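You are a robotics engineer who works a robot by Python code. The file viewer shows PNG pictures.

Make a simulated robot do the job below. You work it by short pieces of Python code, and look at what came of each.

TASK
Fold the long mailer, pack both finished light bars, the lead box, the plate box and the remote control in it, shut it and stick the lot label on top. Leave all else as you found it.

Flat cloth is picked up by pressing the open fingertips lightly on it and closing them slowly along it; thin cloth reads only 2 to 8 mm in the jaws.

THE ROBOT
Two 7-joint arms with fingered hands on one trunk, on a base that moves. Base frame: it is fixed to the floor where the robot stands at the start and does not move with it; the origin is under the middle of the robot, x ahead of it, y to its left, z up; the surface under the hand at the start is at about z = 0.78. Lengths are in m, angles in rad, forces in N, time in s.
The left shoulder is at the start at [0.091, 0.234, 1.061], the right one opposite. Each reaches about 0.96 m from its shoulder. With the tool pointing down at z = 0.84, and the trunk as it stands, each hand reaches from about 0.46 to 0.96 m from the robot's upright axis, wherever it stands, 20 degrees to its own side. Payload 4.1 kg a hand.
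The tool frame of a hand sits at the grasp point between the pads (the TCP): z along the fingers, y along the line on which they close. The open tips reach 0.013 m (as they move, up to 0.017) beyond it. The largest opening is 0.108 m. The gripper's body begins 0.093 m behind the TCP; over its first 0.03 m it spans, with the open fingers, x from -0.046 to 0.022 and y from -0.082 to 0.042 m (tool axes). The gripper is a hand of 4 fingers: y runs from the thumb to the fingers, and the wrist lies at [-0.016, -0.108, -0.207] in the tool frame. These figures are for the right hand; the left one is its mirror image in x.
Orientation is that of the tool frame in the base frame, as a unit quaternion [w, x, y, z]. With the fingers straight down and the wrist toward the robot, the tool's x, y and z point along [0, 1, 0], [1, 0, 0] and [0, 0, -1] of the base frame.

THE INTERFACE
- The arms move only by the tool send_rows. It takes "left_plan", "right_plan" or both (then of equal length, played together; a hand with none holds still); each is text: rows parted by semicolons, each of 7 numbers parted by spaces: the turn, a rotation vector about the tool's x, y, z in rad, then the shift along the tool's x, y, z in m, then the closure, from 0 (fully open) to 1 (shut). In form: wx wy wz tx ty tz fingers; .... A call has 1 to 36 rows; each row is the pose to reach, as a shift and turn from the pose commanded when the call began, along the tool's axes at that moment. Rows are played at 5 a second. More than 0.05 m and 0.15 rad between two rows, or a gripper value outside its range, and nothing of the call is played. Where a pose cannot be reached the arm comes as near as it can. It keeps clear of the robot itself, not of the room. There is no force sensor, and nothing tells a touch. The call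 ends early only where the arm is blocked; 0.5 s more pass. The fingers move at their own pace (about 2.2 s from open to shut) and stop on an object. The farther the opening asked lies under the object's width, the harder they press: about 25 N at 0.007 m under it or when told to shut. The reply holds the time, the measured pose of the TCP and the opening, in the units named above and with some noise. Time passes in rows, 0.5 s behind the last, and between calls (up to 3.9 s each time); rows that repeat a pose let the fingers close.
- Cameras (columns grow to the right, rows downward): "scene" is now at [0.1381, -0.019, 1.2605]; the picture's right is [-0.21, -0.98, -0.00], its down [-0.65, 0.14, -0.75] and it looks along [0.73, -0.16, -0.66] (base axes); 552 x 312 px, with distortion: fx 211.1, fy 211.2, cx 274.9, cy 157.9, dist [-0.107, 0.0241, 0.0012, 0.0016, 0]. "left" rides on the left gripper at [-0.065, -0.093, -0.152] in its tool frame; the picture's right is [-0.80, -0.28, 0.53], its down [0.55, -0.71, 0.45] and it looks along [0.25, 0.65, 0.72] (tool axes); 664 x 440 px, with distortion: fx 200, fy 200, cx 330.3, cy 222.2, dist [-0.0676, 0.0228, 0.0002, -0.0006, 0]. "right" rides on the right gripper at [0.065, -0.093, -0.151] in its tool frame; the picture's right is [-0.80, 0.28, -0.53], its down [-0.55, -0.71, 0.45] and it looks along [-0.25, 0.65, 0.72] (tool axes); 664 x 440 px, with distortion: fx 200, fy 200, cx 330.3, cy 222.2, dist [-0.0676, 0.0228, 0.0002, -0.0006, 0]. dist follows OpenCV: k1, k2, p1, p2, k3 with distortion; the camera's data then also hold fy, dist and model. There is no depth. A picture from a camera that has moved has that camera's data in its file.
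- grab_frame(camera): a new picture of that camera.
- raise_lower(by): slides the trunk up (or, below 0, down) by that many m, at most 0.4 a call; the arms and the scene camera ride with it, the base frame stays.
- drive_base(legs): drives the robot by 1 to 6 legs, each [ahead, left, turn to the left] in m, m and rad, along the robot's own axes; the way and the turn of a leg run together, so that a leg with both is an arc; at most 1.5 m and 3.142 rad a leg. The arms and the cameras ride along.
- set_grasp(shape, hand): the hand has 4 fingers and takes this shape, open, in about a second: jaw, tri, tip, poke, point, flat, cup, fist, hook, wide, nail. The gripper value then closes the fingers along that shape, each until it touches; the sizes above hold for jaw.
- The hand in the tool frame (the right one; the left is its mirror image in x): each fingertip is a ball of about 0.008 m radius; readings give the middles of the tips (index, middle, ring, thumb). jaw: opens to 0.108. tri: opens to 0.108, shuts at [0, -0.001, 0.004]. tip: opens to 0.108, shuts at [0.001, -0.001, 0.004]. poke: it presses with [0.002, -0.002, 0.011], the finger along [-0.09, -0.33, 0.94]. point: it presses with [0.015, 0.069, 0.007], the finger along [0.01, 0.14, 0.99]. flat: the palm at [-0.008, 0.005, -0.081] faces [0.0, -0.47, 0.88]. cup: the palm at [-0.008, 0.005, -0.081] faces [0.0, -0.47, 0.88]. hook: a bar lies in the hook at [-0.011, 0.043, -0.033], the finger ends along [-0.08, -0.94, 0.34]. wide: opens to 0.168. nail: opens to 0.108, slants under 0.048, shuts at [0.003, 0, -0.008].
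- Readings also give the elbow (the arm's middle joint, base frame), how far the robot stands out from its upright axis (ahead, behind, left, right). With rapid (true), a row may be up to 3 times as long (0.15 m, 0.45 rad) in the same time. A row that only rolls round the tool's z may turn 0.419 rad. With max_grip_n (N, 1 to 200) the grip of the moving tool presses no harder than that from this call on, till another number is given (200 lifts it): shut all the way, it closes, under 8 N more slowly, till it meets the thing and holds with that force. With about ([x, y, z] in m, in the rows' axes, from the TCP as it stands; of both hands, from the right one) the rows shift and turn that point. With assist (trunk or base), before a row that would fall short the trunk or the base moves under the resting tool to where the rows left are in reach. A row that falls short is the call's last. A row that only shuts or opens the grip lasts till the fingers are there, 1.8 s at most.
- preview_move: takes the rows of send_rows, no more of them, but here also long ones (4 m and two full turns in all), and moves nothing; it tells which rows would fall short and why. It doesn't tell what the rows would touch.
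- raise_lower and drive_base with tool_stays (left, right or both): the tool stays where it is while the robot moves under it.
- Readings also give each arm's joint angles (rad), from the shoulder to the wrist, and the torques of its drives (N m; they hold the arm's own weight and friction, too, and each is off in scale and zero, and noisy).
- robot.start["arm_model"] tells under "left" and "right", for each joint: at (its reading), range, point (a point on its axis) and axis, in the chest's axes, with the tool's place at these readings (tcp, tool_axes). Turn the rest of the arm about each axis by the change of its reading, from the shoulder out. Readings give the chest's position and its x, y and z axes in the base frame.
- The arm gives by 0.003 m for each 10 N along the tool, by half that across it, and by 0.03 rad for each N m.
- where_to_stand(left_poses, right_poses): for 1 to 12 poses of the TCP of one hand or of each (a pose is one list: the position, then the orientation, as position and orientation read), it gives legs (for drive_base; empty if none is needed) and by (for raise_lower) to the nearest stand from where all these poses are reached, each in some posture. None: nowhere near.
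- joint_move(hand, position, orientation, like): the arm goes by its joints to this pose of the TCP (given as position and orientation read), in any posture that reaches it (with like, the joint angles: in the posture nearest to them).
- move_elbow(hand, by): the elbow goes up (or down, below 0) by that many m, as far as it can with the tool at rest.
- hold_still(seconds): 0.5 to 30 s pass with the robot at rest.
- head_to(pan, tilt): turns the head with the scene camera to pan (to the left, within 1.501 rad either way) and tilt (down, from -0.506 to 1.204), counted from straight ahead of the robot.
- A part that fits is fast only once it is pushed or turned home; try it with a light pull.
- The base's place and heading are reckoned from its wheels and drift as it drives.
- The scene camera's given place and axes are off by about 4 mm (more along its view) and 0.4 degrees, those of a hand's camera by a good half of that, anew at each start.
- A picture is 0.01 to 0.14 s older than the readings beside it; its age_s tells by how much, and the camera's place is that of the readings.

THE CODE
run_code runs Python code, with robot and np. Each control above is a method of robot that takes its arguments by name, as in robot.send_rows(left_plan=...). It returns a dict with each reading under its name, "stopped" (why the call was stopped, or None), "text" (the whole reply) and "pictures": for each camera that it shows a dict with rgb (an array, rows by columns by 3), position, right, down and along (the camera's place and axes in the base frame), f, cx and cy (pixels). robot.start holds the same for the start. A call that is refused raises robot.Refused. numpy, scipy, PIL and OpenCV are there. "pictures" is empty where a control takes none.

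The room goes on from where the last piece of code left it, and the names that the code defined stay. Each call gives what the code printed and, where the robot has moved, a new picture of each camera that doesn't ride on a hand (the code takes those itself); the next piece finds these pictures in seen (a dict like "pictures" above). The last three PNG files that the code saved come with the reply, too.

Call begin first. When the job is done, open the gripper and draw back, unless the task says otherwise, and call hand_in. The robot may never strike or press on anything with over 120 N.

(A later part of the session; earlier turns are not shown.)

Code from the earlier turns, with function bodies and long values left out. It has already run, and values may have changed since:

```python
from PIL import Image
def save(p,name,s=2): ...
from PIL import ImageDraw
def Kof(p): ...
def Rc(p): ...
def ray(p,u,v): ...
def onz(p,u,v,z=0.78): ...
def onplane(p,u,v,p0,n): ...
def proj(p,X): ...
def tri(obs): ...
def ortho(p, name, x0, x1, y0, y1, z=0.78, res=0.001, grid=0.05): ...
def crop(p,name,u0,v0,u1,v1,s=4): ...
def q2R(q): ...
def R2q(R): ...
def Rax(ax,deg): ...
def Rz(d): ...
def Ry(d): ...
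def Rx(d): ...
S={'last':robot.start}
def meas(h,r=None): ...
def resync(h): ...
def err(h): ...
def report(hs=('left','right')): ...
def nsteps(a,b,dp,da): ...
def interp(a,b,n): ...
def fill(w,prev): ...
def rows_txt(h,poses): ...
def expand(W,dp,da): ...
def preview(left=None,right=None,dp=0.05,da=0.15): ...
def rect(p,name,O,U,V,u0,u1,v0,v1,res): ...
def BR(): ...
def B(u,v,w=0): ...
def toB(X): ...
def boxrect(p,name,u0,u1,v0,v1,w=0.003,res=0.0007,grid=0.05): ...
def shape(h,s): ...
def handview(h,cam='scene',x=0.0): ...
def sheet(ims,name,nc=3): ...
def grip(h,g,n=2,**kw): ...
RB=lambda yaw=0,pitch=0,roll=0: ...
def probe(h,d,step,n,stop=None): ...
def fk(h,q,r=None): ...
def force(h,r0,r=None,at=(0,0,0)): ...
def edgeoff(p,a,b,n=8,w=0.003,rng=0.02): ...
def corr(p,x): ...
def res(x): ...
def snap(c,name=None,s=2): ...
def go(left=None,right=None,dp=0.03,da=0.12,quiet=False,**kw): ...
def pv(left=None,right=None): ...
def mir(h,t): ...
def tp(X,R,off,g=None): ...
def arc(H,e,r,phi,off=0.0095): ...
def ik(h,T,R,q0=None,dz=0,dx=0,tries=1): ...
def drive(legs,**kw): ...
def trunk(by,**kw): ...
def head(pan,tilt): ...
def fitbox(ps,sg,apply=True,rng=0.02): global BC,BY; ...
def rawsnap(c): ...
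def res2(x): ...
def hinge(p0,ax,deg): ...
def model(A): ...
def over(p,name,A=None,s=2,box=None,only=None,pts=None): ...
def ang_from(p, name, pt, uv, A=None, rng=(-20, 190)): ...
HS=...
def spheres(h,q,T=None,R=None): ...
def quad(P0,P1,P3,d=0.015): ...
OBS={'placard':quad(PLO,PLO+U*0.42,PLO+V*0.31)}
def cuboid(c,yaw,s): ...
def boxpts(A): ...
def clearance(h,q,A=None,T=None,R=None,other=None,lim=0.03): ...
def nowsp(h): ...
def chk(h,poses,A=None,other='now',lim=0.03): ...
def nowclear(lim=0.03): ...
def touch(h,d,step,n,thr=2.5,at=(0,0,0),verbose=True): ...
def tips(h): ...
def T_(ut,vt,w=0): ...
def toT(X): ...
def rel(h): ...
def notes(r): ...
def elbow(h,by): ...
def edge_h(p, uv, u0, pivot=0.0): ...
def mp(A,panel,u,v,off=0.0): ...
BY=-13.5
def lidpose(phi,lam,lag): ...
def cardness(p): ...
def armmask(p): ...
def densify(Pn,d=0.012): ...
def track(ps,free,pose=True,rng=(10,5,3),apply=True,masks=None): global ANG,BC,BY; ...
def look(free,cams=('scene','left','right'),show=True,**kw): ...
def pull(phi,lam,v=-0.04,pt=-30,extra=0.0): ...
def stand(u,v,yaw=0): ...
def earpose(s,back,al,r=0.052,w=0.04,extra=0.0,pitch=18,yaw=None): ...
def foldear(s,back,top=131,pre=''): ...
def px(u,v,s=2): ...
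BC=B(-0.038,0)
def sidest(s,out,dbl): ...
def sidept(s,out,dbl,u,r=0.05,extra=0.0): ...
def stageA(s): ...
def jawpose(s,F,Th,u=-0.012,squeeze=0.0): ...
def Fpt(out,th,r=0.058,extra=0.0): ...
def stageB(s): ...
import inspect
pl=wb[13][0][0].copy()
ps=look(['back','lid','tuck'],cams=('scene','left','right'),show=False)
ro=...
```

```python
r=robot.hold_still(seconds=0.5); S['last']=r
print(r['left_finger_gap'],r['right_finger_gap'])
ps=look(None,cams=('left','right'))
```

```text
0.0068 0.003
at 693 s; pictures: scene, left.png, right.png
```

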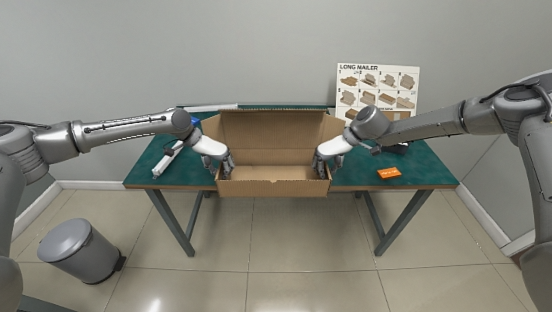

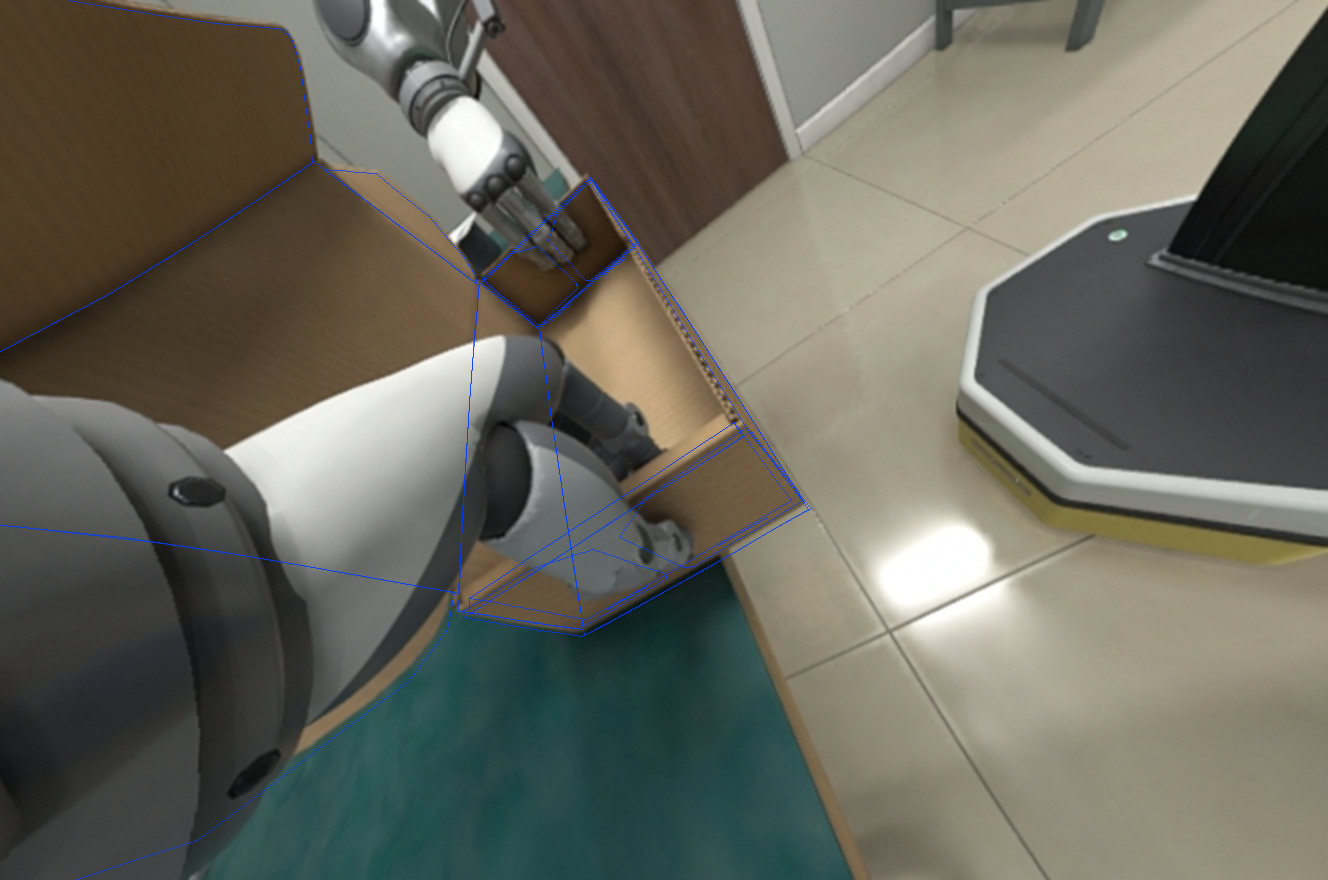

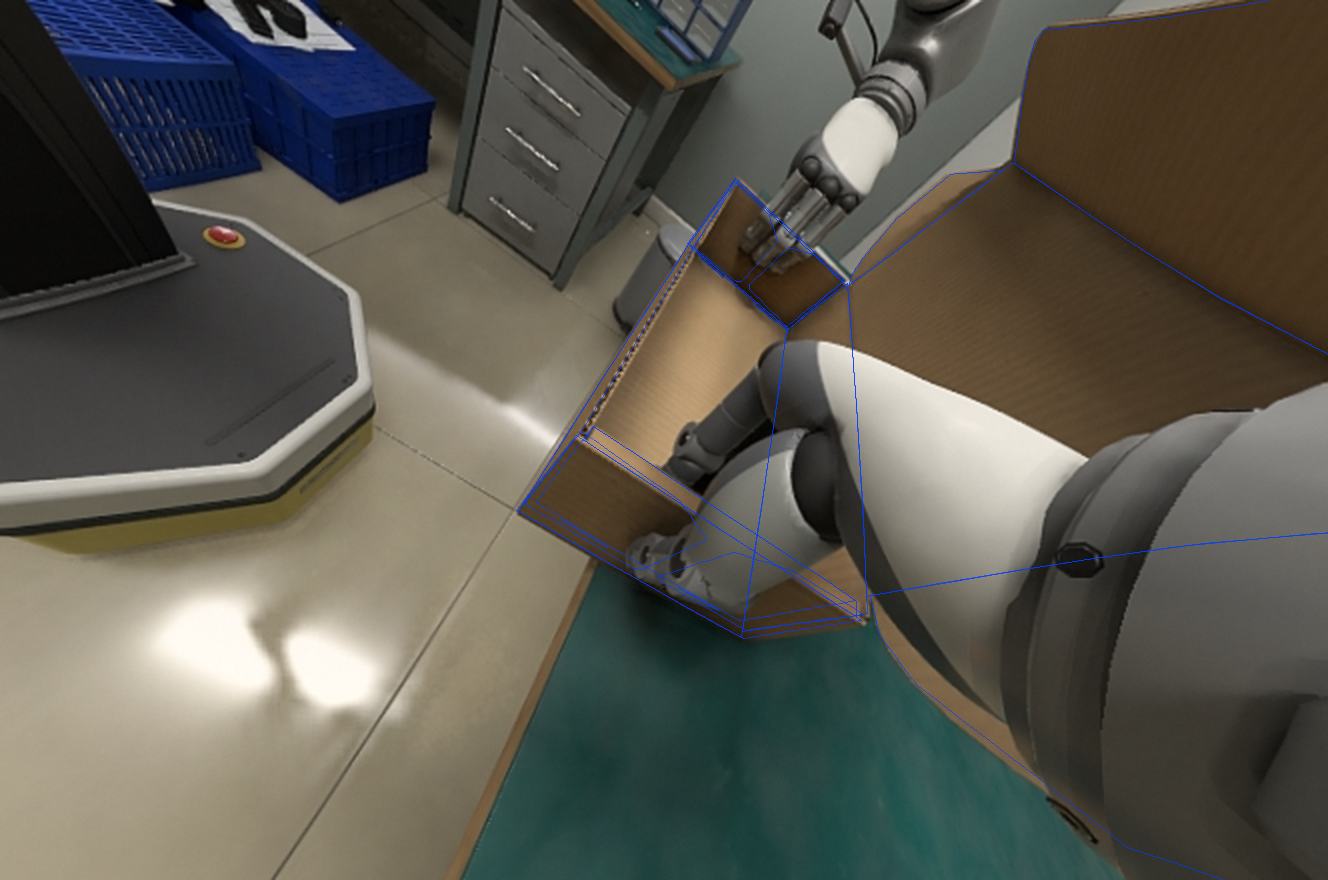

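```python
a0={h:meas(h)[0].copy() for h in ('left','right')}
drive([[0.10,0,0]])
d=np.mean([meas(h)[0]-a0[h] for h in a0],axis=0); print('moved',d)
BC=BC+np.array([d[0],d[1],0])+BR()@np.array([0,-0.002,0])
go(left=[(None,None,0.55)]*5,right=[(None,None,0.55)]*5)
go(left=[(B(-0.025,0.185,0.115),),(B(-0.07,0.24,0.14),RB(-70,5))],right=[(B(-0.025,-0.185,0.115),),(B(-0.07,-0.24,0.14),RB(70,5))],dp=0.02)
ps=look(['back','lid','tuck'],show=False); print(BC,BY,toT(BC))
over(ps[0],'scene.png',s=3)
```

```text
[] None [0.0183, 0.1995, -0.234]
moved [ 0.098  -0.0233 -0.0002]
left pos [0.6773 0.2257 0.8297] err mm [0.  0.1 0. ] deg [-0.1  0.  -0. ] gap 0.0476 q [ 1.24  1.04 -1.33  1.71  1.99 -0.88 -0.85]
right pos [ 0.5978 -0.1237  0.8308] err mm [0.1 0.  0. ] deg [ 0.  -0.   0.1] gap 0.0491 q [ 1.6   0.97 -2.15  1.43 -0.23  0.7   1.41]
left pos [0.6392 0.2943 0.921 ] err mm [-3.   0.6  1. ] deg [ 0.1  0.1 -0.3] gap 0.0476 q [ 1.22  1.4  -1.28  2.07  1.9  -0.69 -0.44]
right pos [ 0.5333 -0.1728  0.9206] err mm [-2.2  1.5  0.6] deg [-0.2  0.1 -0.2] gap 0.0492 q [ 1.73  1.33 -2.2   1.79 -0.27  0.49  1.64]
track n 542 mad 0.50 d [-0.2  0.5  0. ] {'back': 86.5, 'lid': 0.2, 'tuck': 62.0}
[0.657  0.0446 0.78  ] -12.830751385411292 [0.129  0.2494 0.    ]
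at 700 s; pictures: scene, scene.png
```

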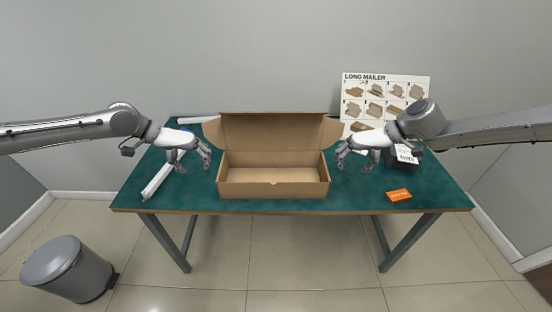

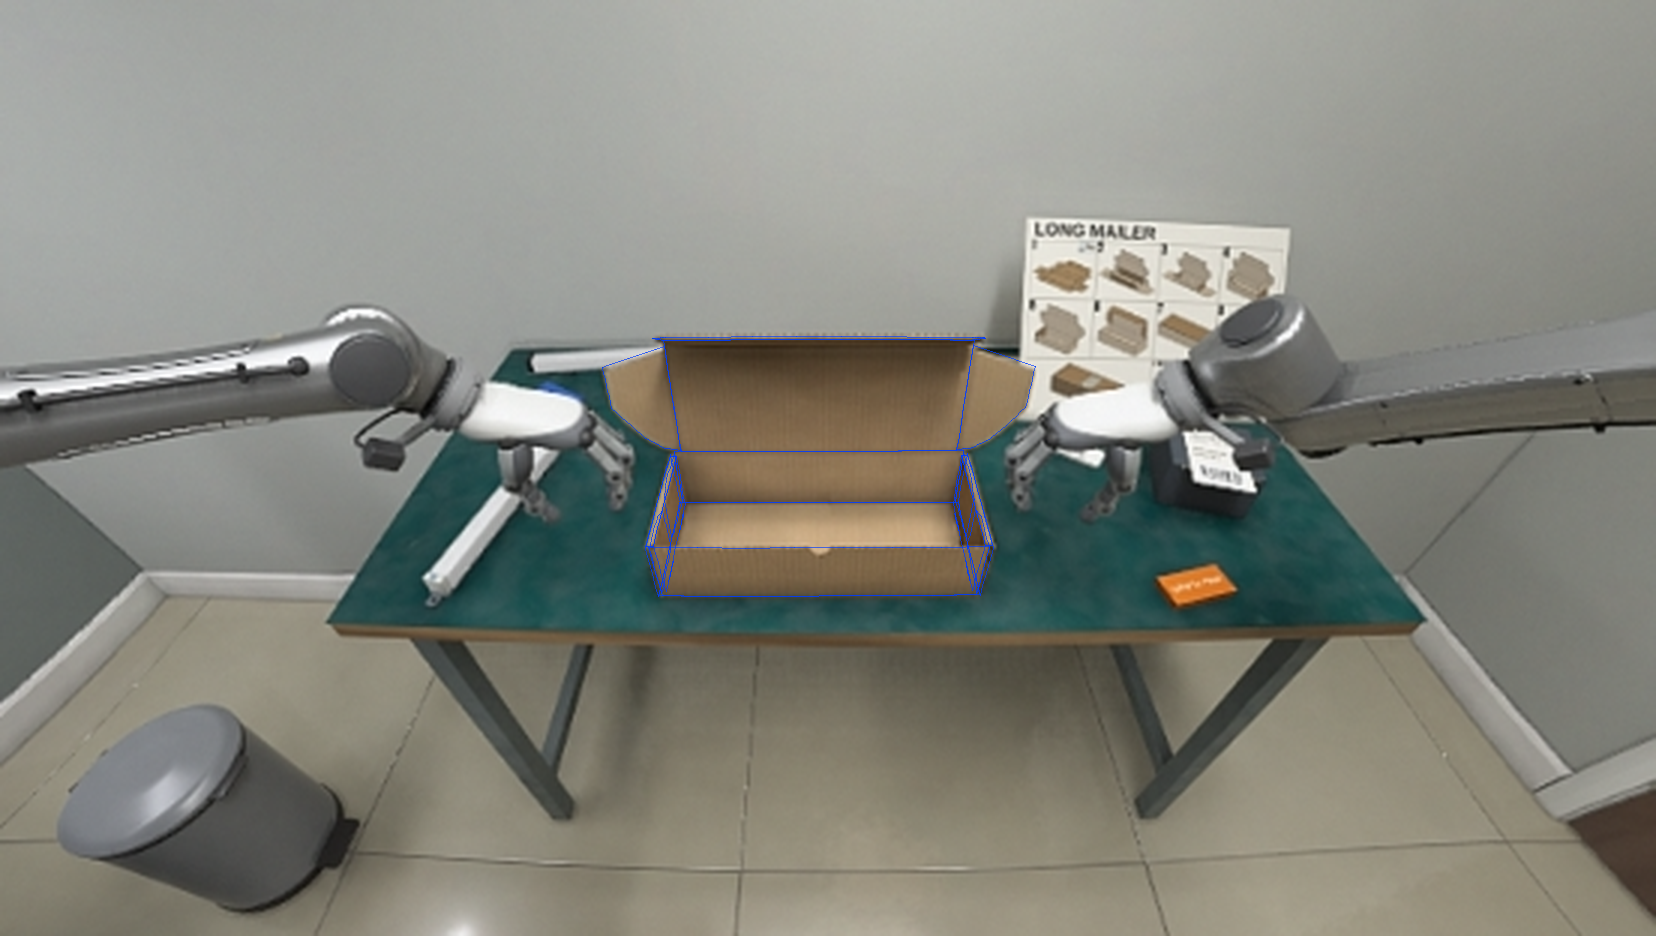

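```python
views=[(B(-0.06,0.50,0.13),RB(-20,0),1.0),(B(0.05,0.55,0.13),RB(-50,-10),1.0)]
chk('left',views); pv(left=views)
go(left=[(B(-0.07,0.36,0.15),RB(-50,0),1.0),views[0]],max_grip_n=25)
b1a=snap('left','c1.png')
go(left=[views[1]])
b1b=snap('left','c2.png')
```

```text
0 ikerr 0.0 margin 0.58 [ 0.7  1.7 -0.9  1.9  1.5 -0.7  0.2] {}
1 ikerr 0.0 margin 0.68 [ 1.1  1.2 -0.9  1.   1.8 -1.3 -0.9] {}
4 rows: ['every row is in reach']
left pos [0.7096 0.5468 0.911 ] err mm [0.  1.4 1. ] deg [-0.1  0.2 -0.2] gap 0.0 q [ 1.07  1.72 -1.38  1.95  1.53 -0.54  0.21]
left pos [0.8291 0.5698 0.9132] err mm [1.2 0.  3.2] deg [-0.1  0.2 -0.2] gap 0.0 q [ 1.24  1.23 -1.23  1.    2.04 -1.2  -0.92]
at 705 s; pictures: scene, c1.png, c2.png
```

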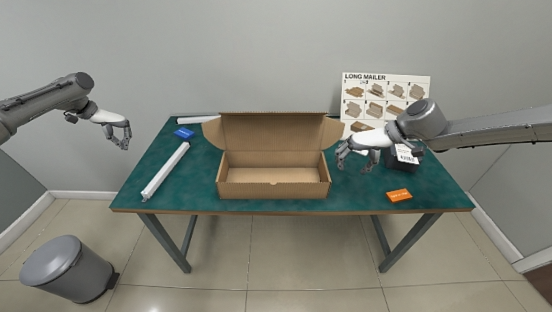

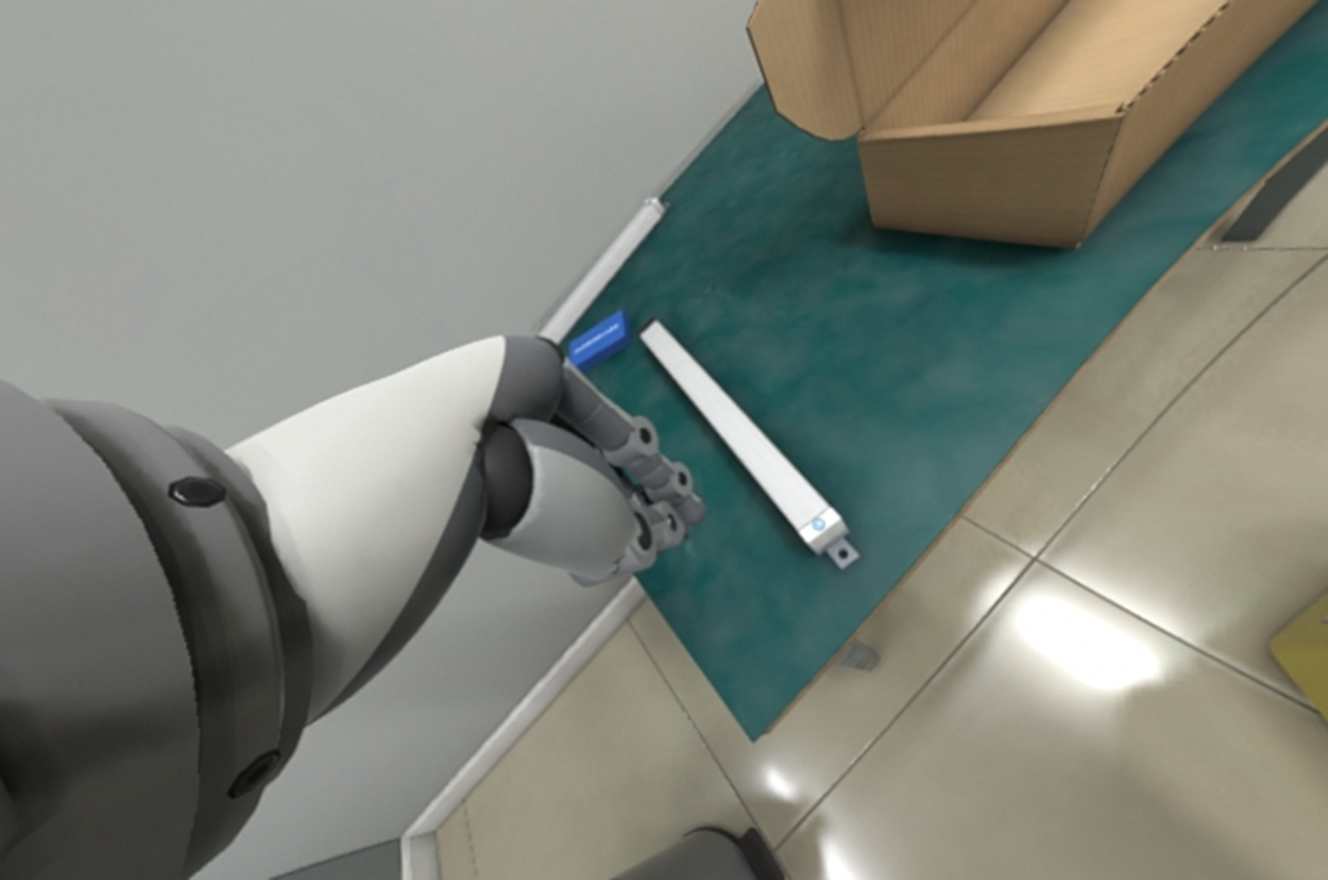

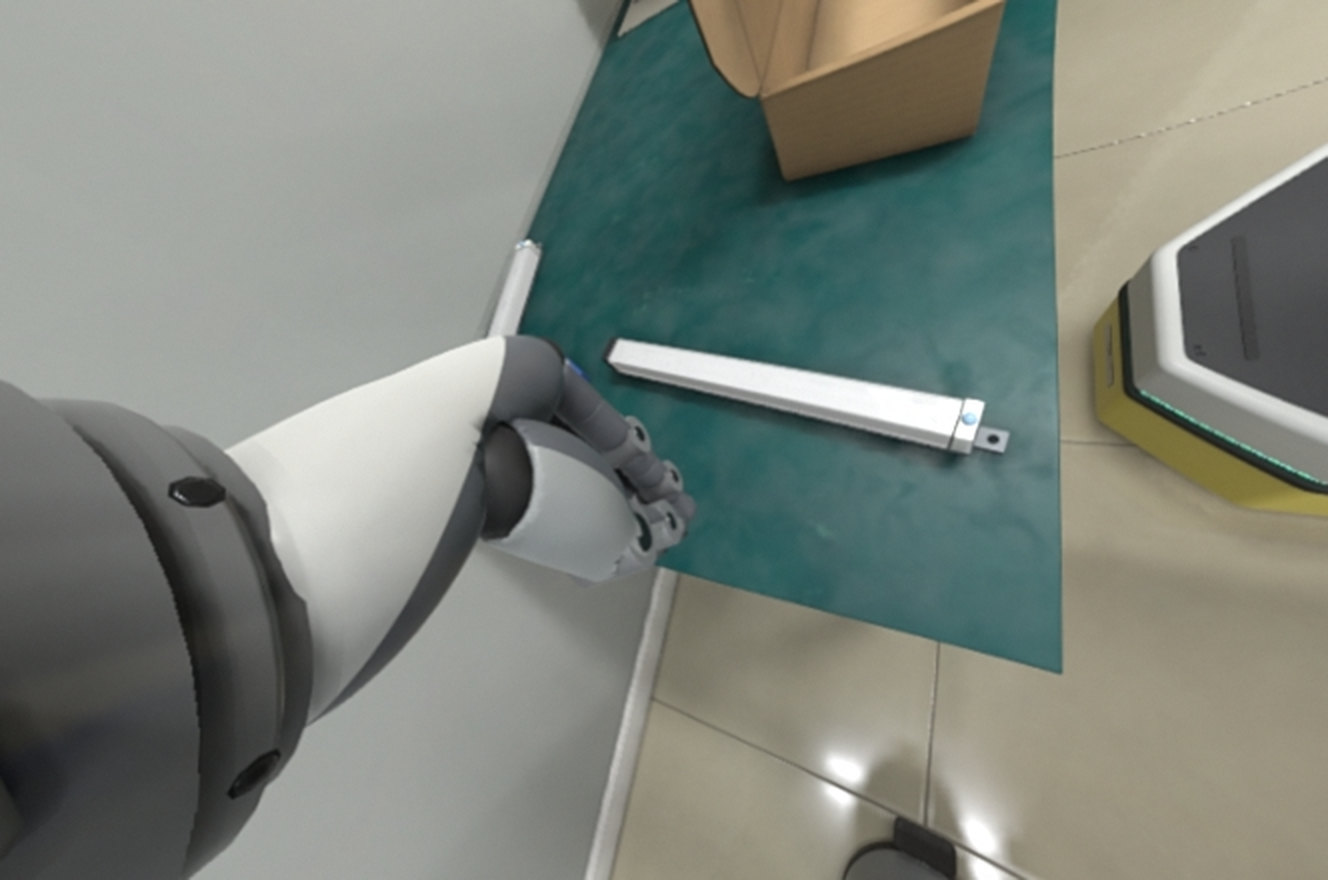

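```python
def zoom(p,box,s,name=None,grid=10):
    im=Image.fromarray(p['rgb']).crop(box); im=im.resize((im.width*s,im.height*s),Image.BICUBIC); d=ImageDraw.Draw(im,'RGBA')
    if grid:
        for x in range(-(-box[0]//grid)*grid,box[2],grid):
            X=(x+0.5-box[0])*s; d.line([(X,0),(X,8)],fill=(255,0,0,255)); d.text((X+2,8),str(x),fill=(255,0,0,255))
            for y in range(-(-box[1]//grid)*grid,box[3],grid):
                Y=(y+0.5-box[1])*s; d.line([(X-2,Y),(X+2,Y)],fill=(255,0,0,160)); d.line([(X,Y-2),(X,Y+2)],fill=(255,0,0,160))
        for y in range(-(-box[1]//grid)*grid,box[3],grid):
            Y=(y+0.5-box[1])*s; d.line([(0,Y),(8,Y)],fill=(255,0,0,255)); d.text((10,Y-5),str(y),fill=(255,0,0,255))
    if name: im.save(name)
    return im
def tile(ims,name,cols=2):
    w=max(i.width for i in ims); h=max(i.height for i in ims); rows=-(-len(ims)//cols)
    o=Image.new('RGB',(w*cols+5*(cols-1),h*rows+5*(rows-1)),'white')
    for k,i in enumerate(ims): o.paste(i,((k%cols)*(w+5),(k//cols)*(h+5)))
    o.save(name)
tile([zoom(b1a,(390,245,440,290),12),zoom(b1a,(305,150,355,195),12),zoom(b1b,(460,190,510,235),12),zoom(b1b,(290,155,340,200),12)],'c1.png')
```

```text
at 705 s; pictures: c1.png
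```

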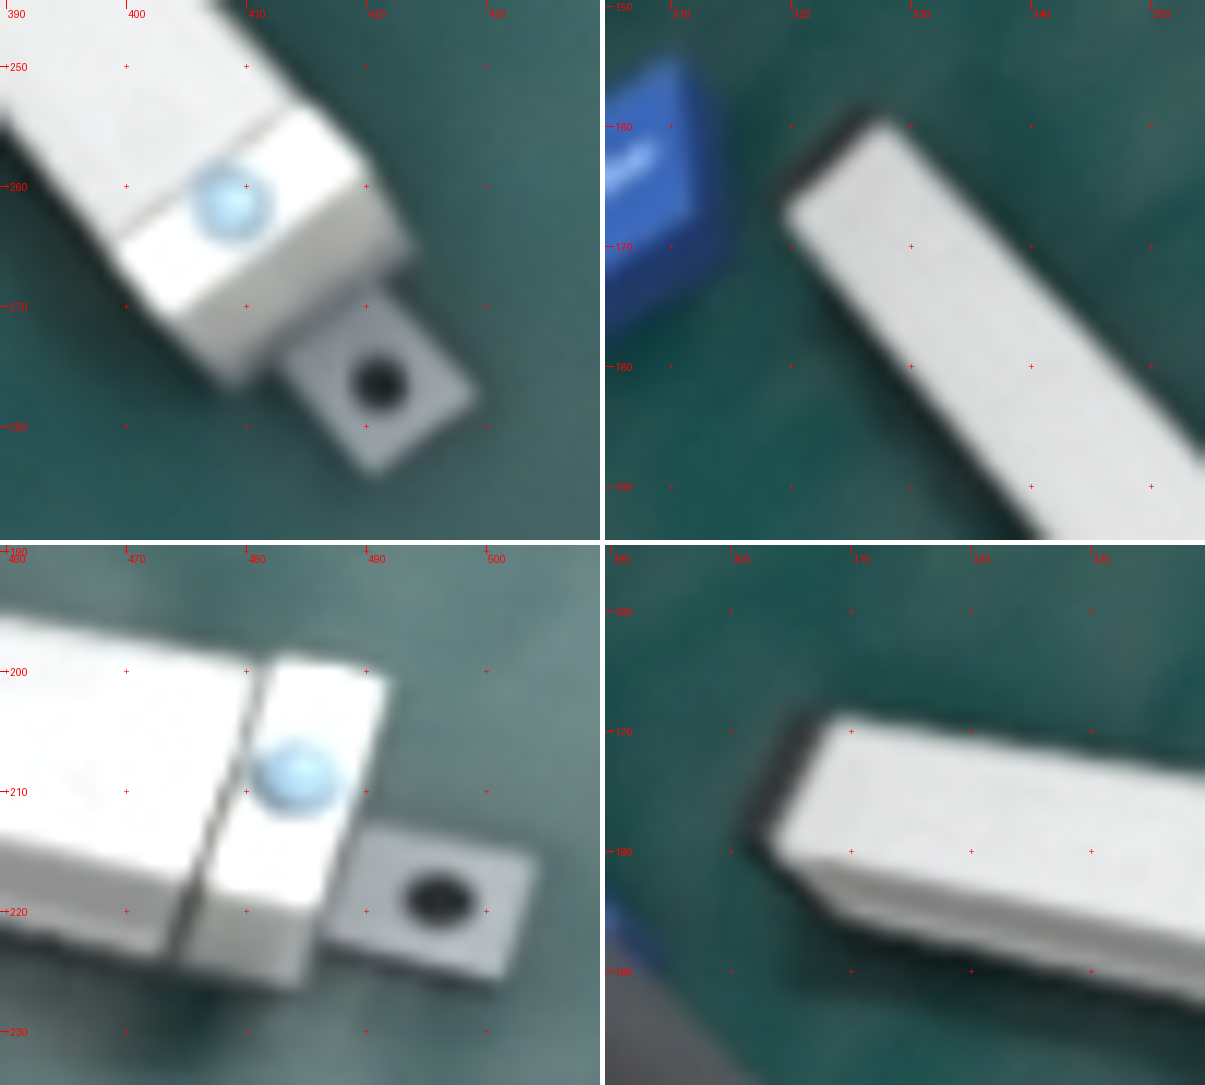

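```python
pts={'capTopR':((419.8,258.3),(492,200.5)),'capTopL':((404,271),(486,219.8)),'capBotL':((409,277.5),(484.5,226.7)),
'tabR':((429.8,277.3),(504.5,215.3)),'tabL':((420.5,284.5),(501.3,225.8)),'hole':((421,276.5),(496,219.2)),
'farR':((327.8,159),(308.5,168.5)),'farL':((319,167),(303,179.5)),'darkR':((326.3,157.5),(305.5,168)),'darkL':((317.8,165.3),(300.3,178.5))}
Q={}
for k,(a,b) in pts.items():
    X=tri([(b1a,*a),(b1b,*b)]); 
    X=X[0] if isinstance(X,tuple) else X
    Q[k]=X; print(k,np.round(toB(X)*1000,1))
print(np.linalg.norm((Q['tabR']+Q['tabL'])[:2]/2-(Q['darkR']+Q['darkL'])[:2]/2),np.linalg.norm((Q['capTopR']+Q['capTopL'])[:2]/2-(Q['darkR']+Q['darkL'])[:2]/2),np.linalg.norm(Q['capTopR']-Q['capTopL']))
```

```text
capTopR [-80.6 435.5  29. ]
capTopL [-75.5 459.7  27.9]
capBotL [-77.5 460.8   4.8]
tabR [-97.1 444.3   5.4]
tabL [-94.2 458.5   5.7]
hole [-88.7 450.3   6.2]
farR [211.6 371.7  28. ]
farL [215.1 397.7  29.9]
darkR [219.4 370.2  28.5]
darkL [221.6 395.9  31. ]
0.32345177121418844 0.30542647156306946 0.024710019042804725
at 705 s; pictures: none, as the robot has not moved
```

```python
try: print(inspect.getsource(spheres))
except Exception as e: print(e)
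G1=B(0.0624,0.4172,0.0); Rg=RB(-102.2,0)
up=np.array([0,0,1.0])
path=[(G1+0.10*up,Rg,0.45),(G1+0.02*up,Rg,0.45),(G1+0.13*up,Rg,1),(B(-0.05,0.40,0.14),RB(-50,0),1),(B(-0.10,0.30,0.14),RB(0,0),1),(B(-0.03,0,0.13),RB(0,0),1),(B(0.005,0,0.10),RB(0,0),1),(B(0.005,0,0.023),RB(0,0),1)]
chk('left',path); pv(left=path)
print(OBS)
```

```text
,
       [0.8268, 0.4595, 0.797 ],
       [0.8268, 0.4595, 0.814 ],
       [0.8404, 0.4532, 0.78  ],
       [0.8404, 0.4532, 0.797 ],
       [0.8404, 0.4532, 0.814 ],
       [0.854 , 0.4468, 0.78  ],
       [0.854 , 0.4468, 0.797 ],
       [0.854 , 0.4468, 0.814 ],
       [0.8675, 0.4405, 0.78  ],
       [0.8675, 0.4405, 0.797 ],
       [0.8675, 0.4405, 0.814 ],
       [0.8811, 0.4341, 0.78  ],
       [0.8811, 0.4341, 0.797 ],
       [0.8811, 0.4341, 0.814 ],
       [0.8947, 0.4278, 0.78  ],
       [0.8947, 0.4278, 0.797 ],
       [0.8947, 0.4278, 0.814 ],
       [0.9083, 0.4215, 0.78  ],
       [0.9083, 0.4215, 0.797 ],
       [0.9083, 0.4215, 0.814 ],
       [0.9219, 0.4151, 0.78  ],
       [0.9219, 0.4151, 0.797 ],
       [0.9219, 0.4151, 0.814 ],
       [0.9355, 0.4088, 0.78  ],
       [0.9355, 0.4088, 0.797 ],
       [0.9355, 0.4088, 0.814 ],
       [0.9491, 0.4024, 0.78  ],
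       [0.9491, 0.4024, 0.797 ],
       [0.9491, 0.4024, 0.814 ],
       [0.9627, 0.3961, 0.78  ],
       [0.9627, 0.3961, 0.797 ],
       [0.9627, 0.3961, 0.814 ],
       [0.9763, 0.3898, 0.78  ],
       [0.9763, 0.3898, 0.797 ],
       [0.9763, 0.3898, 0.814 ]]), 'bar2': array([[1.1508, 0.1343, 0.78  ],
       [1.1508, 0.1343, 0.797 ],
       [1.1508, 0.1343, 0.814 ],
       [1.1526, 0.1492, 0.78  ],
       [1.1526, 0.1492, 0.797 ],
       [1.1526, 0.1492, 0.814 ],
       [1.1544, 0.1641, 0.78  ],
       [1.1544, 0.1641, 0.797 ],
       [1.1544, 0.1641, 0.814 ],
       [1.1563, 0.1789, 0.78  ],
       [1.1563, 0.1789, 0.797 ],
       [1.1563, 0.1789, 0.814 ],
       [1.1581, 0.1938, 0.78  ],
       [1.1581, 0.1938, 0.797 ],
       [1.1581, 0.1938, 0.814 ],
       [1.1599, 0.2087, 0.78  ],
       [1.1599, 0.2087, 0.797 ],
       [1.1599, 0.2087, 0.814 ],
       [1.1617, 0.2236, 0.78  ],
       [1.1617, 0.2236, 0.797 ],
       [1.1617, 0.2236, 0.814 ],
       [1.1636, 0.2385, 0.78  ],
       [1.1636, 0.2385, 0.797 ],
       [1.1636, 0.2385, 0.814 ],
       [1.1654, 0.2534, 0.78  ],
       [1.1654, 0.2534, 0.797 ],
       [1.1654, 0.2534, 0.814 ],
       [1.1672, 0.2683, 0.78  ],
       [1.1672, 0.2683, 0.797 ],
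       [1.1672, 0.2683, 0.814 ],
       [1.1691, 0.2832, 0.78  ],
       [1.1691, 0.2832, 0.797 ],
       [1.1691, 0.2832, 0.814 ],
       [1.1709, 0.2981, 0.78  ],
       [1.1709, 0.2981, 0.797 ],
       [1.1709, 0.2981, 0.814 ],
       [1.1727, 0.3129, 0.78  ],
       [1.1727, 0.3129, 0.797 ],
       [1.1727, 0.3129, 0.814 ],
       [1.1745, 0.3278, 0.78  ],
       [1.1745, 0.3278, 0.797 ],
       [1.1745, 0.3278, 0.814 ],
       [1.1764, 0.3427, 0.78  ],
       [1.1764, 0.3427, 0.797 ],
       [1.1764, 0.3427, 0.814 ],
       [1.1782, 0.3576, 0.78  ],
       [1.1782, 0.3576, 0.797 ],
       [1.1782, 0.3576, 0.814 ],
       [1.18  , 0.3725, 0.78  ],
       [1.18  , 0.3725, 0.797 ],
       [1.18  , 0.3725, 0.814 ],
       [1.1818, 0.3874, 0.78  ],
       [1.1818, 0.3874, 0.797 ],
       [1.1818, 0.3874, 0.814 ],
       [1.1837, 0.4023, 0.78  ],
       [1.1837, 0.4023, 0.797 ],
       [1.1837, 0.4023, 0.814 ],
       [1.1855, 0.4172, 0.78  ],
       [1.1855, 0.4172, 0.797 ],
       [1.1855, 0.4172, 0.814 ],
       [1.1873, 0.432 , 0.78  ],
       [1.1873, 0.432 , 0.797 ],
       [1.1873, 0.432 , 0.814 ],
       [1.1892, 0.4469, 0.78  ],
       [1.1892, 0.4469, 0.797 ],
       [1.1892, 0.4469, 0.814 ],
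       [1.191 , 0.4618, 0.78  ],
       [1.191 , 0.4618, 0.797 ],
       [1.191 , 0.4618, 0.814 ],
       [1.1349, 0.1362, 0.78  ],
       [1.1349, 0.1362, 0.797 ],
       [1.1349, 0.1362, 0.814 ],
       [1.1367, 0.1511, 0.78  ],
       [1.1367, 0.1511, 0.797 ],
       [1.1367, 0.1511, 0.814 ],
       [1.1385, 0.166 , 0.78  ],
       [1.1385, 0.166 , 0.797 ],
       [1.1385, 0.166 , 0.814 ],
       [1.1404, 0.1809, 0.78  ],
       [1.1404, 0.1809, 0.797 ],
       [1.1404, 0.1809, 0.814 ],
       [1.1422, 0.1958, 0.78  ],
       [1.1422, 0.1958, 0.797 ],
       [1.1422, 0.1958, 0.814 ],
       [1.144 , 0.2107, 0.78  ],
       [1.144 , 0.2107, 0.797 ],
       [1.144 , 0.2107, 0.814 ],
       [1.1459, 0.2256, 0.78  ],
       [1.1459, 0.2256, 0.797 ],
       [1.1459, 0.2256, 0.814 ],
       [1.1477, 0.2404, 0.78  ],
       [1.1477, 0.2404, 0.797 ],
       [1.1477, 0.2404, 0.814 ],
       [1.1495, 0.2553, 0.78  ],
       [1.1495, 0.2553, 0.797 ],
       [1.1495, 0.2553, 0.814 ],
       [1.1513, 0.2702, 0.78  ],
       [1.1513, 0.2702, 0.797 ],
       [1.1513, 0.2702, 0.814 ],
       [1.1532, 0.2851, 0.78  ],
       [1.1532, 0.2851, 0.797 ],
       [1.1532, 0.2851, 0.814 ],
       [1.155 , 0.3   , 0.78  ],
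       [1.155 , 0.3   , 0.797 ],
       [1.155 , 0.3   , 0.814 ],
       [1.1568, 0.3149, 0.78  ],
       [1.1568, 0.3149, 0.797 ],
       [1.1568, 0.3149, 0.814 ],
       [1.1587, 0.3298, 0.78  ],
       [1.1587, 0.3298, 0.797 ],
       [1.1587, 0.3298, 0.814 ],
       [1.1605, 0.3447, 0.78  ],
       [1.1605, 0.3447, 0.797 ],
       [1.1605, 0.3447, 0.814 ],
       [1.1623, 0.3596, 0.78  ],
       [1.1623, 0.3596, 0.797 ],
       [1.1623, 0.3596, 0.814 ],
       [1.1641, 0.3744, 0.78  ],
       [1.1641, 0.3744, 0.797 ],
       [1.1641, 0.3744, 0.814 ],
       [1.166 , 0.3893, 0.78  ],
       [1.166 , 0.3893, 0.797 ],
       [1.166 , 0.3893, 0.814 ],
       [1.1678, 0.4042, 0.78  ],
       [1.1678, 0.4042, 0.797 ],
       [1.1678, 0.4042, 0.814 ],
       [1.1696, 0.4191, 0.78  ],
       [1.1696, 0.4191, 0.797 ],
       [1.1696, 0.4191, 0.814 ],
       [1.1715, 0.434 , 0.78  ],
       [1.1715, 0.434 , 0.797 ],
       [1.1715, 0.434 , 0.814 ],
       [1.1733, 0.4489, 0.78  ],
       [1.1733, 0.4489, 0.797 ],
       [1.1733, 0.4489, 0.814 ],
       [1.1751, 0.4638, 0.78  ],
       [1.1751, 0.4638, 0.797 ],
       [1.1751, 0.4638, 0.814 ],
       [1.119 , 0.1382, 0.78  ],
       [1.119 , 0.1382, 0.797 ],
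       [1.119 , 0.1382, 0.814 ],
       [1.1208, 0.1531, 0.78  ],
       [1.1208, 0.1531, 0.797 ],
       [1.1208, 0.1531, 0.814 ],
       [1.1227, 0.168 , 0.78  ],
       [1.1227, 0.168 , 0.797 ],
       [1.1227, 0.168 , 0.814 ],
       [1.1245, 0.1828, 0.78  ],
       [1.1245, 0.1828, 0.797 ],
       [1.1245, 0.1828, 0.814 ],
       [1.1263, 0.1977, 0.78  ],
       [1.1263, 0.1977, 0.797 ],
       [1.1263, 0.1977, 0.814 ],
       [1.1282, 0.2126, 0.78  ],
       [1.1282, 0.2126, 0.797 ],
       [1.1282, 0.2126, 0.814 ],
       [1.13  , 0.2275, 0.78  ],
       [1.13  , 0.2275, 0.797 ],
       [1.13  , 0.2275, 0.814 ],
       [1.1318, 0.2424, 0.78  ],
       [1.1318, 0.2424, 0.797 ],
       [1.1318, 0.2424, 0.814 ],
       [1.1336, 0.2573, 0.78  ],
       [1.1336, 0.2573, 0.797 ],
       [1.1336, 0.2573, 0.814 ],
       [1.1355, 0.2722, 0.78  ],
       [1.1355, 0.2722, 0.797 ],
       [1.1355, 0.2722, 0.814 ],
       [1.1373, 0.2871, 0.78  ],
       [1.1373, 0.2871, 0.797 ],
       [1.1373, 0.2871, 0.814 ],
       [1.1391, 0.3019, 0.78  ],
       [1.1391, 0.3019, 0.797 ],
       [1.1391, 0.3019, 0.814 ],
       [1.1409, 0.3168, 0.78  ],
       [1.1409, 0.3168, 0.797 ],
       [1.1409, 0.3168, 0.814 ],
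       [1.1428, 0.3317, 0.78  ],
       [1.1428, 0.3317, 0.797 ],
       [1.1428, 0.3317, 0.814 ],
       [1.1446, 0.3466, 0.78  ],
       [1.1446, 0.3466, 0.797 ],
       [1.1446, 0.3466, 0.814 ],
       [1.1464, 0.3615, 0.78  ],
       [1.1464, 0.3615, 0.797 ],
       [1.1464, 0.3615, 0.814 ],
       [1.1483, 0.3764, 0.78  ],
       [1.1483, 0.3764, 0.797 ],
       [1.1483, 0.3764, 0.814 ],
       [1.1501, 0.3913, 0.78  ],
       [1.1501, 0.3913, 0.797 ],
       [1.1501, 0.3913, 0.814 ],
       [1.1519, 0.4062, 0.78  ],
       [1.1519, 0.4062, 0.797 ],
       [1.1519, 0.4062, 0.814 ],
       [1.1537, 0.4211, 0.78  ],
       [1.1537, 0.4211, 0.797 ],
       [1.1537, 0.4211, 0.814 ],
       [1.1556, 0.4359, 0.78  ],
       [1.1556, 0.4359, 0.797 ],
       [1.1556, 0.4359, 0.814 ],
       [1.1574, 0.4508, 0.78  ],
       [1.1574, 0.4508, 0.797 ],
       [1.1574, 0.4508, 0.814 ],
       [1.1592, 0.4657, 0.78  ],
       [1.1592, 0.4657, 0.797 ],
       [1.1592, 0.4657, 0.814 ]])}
at 705 s; pictures: scene
```

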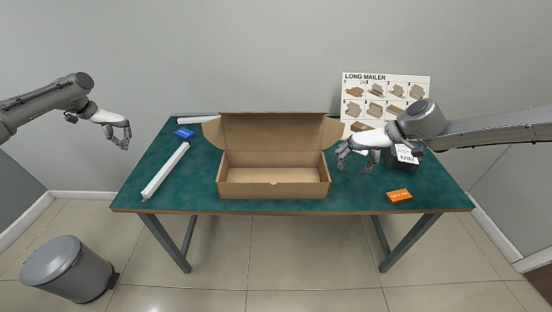

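```python
chk('left',path); pv(left=path)
```

```text
0 ikerr 0.0 margin 0.28 [ 1.2  0.8 -0.9  0.6  2.  -1.7 -1.7] {}
1 ikerr 0.5 margin 0.27 [ 1.2  0.7 -0.6  0.4  1.6 -1.7 -1.9] {}
2 ikerr 0.0 margin 0.27 [ 1.3  0.9 -1.   0.6  2.  -1.7 -1.7] {}
3 ikerr 0.0 margin 0.61 [ 0.9  1.5 -0.9  1.9  1.8 -0.8 -0.3] {}
4 ikerr 0.0 margin 0.11 [ 0.9  1.4 -1.1  2.4  0.7 -1.2  1.4] {}
5 ikerr 0.0 margin 0.49 [ 1.5  0.7 -1.6  2.   0.8 -1.4  1.8] {}
6 ikerr 0.0 margin 0.64 [ 1.4  0.6 -1.5  1.9  0.8 -1.3  1.7] {}
7 ikerr 0.0 margin 0.66 [ 1.2  0.5 -1.5  1.8  0.6 -1.3  1.7] {}
12 rows: ['left hand would fall short: row 3 (row 3: the arm is stretched; short by 0.021 m and 0.0 rad; another posture of the arm reaches the last pose; with assist the robot looks for a place from which the rows are in reach)']
at 705 s; pictures: scene
```

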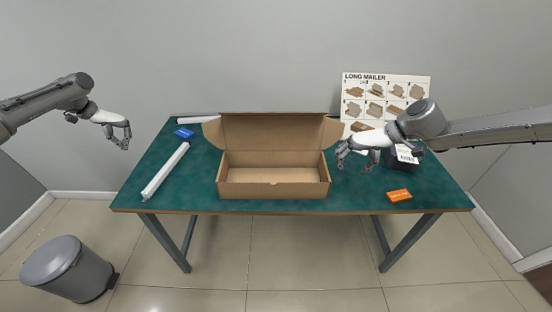

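```python
print(HS)
drive([[0.0,0.15,0]],tool_stays='both')
chk('left',path); pv(left=path)
ps=look(['back','lid','tuck'],show=False)
b1c=ps[1]
im=zoom(b1c,(280,140,520,250),5,grid=0); d=ImageDraw.Draw(im)
for k,X in Q.items():
    a=(proj(b1c,X)[0]+0.5-np.array([280,140]))*5; d.ellipse([a[0]-3,a[1]-3,a[0]+3,a[1]+3],outline=(255,0,0))
im.save('c1.png')
```

```text
[((-0.016, -0.062, -0.146), 0.033, 'flange'), ((-0.016, -0.085, -0.177), 0.035, 'flange'), ((-0.012, -0.03, -0.122), 0.026, 'palm'), ((0.003, 0.0, -0.106), 0.018, 'palm'), ((-0.03, 0.0, -0.106), 0.018, 'palm'), ((0.012, 0.03, -0.086), 0.013, 'knuckle'), ((-0.012, 0.035, -0.086), 0.013, 'knuckle'), ((-0.036, 0.03, -0.086), 0.013, 'knuckle'), ((0.069, -0.102, -0.162), 0.026, 'cam'), ((0.03, -0.085, -0.165), 0.015, 'cam'), ((0.005, -0.028, -0.09), 0.016, 'thumb')]
[] None [0.0517, 0.3391, -0.233]
0 ikerr 0.0 margin 0.54 [ 1.2  0.9 -1.   1.1  2.  -1.5 -1.4] {}
1 ikerr 0.0 margin 0.56 [ 1.1  0.8 -0.9  1.   1.9 -1.4 -1.5] {}
2 ikerr 0.0 margin 0.50 [ 1.2  0.9 -1.   1.1  2.  -1.5 -1.3] {}
3 ikerr 0.0 margin 0.41 [ 0.9  1.3 -0.9  2.1  1.4 -0.9  0.2] {}
4 ikerr 0.0 margin 0.10 [ 1.3  1.1 -1.4  2.4  0.7 -1.4  1.7] {}
5 ikerr 0.0 margin 0.65 [ 1.7  0.3 -1.6  1.7  1.  -1.4  1.9] {}
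6 ikerr 0.0 margin 0.67 [ 1.6  0.3 -1.6  1.6  0.9 -1.3  1.8] {}
7 ikerr 0.0 margin 0.60 [ 1.4  0.2 -1.5  1.4  0.7 -1.3  1.7] {}
12 rows: ['every row is in reach']
track n 439 mad 0.34 d [ 0.1 -0.9 -0.3] {'back': 86.7, 'lid': 0.4, 'tuck': 61.2}
at 709 s; pictures: scene, c1.png
```

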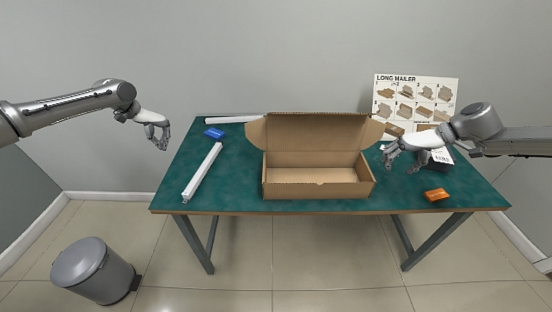

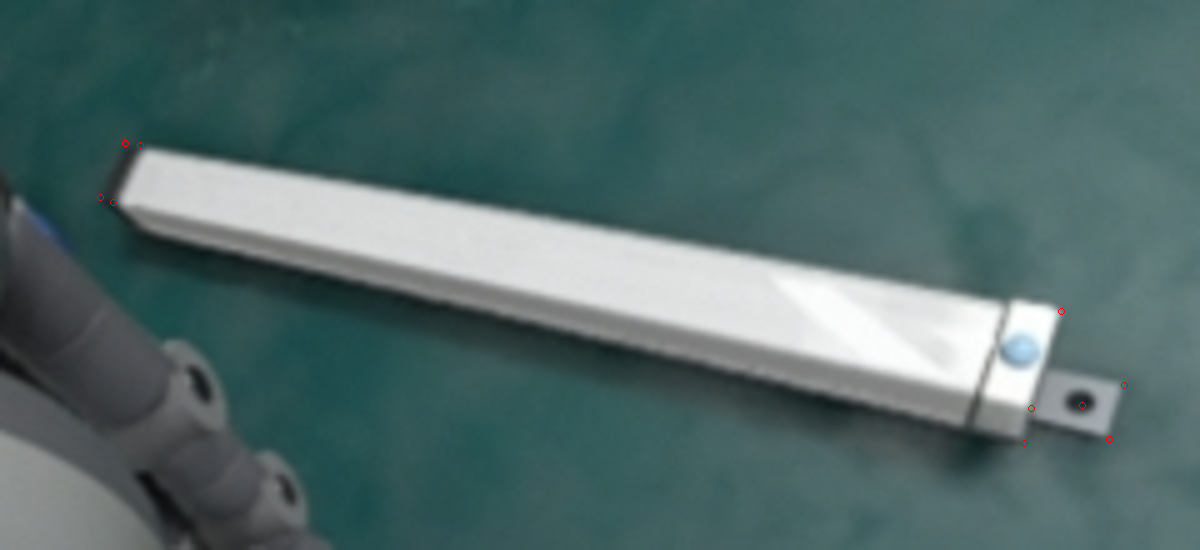

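```python
go(left=[(G1+0.10*up,Rg,0.45)],right=[(B(-0.05,-0.27,0.13),RB(80,5),1.0)],da=0.1)
go(left=[(G1+0.045*up,)]*2,dp=0.02)
p=snap('left'); im=zoom(p,(220,100,560,400),3,grid=0); d=ImageDraw.Draw(im)
for k,X in Q.items():
    a=(proj(p,X)[0]+0.5-np.array([220,100]))*3; d.ellipse([a[0]-3,a[1]-3,a[0]+3,a[1]+3],outline=(255,0,0))
im.save('c1.png')
print(np.round(tips('left')*1000,1))
```

```text
left pos [0.8109 0.4382 0.8797] err mm [ 0.4  0.7 -0.3] deg [-0.   0.4  0.2] gap 0.0568 q [ 1.24  0.88 -1.1   1.09  2.1  -1.42 -1.38]
right pos [ 0.5473 -0.208   0.9097] err mm [ 0.2 -0.1 -0.3] deg [ 0.4 -0.1 -0.1] gap 0.0 q [ 1.52  1.39 -2.13  1.32 -0.18  1.03  1.21]
left pos [0.8123 0.438  0.8243] err mm [ 1.8  0.5 -0.7] deg [0.1 0.3 0.2] gap 0.0568 q [ 1.18  0.81 -1.09  1.02  2.06 -1.38 -1.45]
[[ 46.3 385.   39.6]
 [ 63.6 381.3  40.3]
 [ 81.1 376.6  44.7]
 [ 73.4 455.7  41.5]]
at 714 s; pictures: scene, c1.png
```

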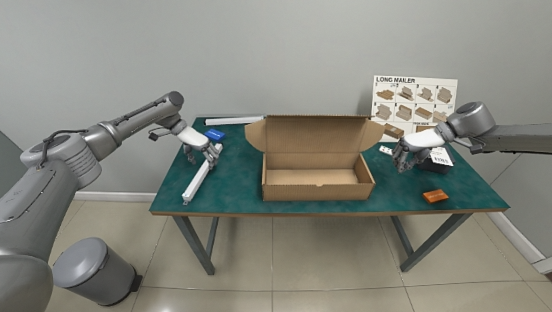

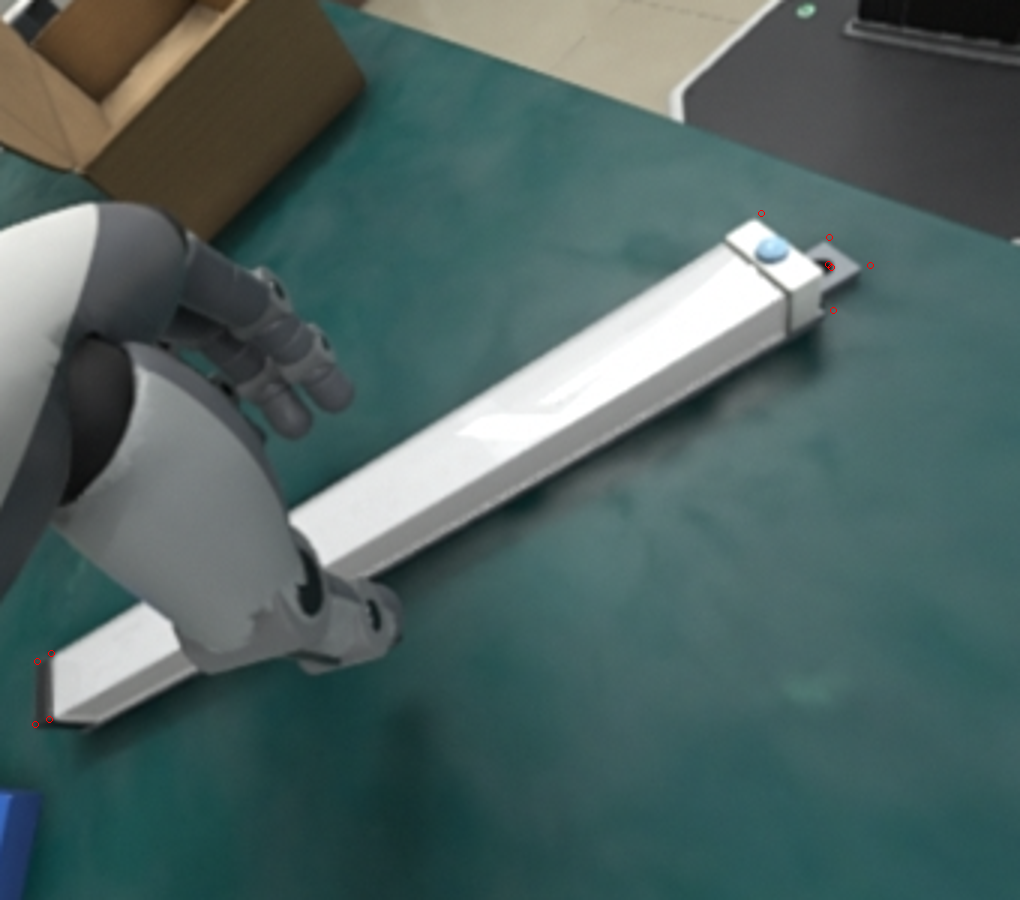

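```python
go(left=[(G1+0.019*up,)]*2,dp=0.01)
grip('left',1.0,max_grip_n=20)
go(left=[(G1+0.019*up,)]*3)
print(np.round(tips('left')*1000,1))
T0,R0=meas('left')[:2]
held={k:R0.T@(X-T0) for k,X in Q.items()}
go(left=[(G1+0.05*up,)]*2,dp=0.008)
def showheld(h,name,box=(220,100,560,400),s=3,cam=None):
    p=snap(cam or h); T,R=meas(h)[:2]; im=zoom(p,box,s,grid=0); d=ImageDraw.Draw(im)
    for k,x in held.items():
        a=(proj(p,T+R@x)[0]+0.5-np.array(box[:2]))*s; d.ellipse([a[0]-3,a[1]-3,a[0]+3,a[1]+3],outline=(255,0,0))
    im.save(name); return p
p=showheld('left','c1.png')
```

```text
left pos [0.8106 0.4358 0.7972] err mm [ 0.1 -1.7 -1.8] deg [-0.   0.4  0.2] gap 0.0568 q [ 1.15  0.78 -1.09  0.97  2.04 -1.37 -1.49]
left pos [0.8101 0.4363 0.7973] err mm [-0.4 -1.2 -1.7] deg [-0.   0.4  0.1] gap 0.0214 q [ 1.17  0.8  -1.13  0.98  2.08 -1.35 -1.49]
[[ 47.6 401.6  13.7]
 [ 66.7 396.4  13.3]
 [ 84.6 393.5  17.1]
 [ 64.9 434.7  14.6]]
left pos [0.8094 0.4398 0.8292] err mm [-1.1  2.3 -0.8] deg [-0.  -0.1  0.1] gap 0.0214 q [ 1.19  0.84 -1.12  1.06  2.08 -1.37 -1.44]
at 721 s; pictures: scene, c1.png
```

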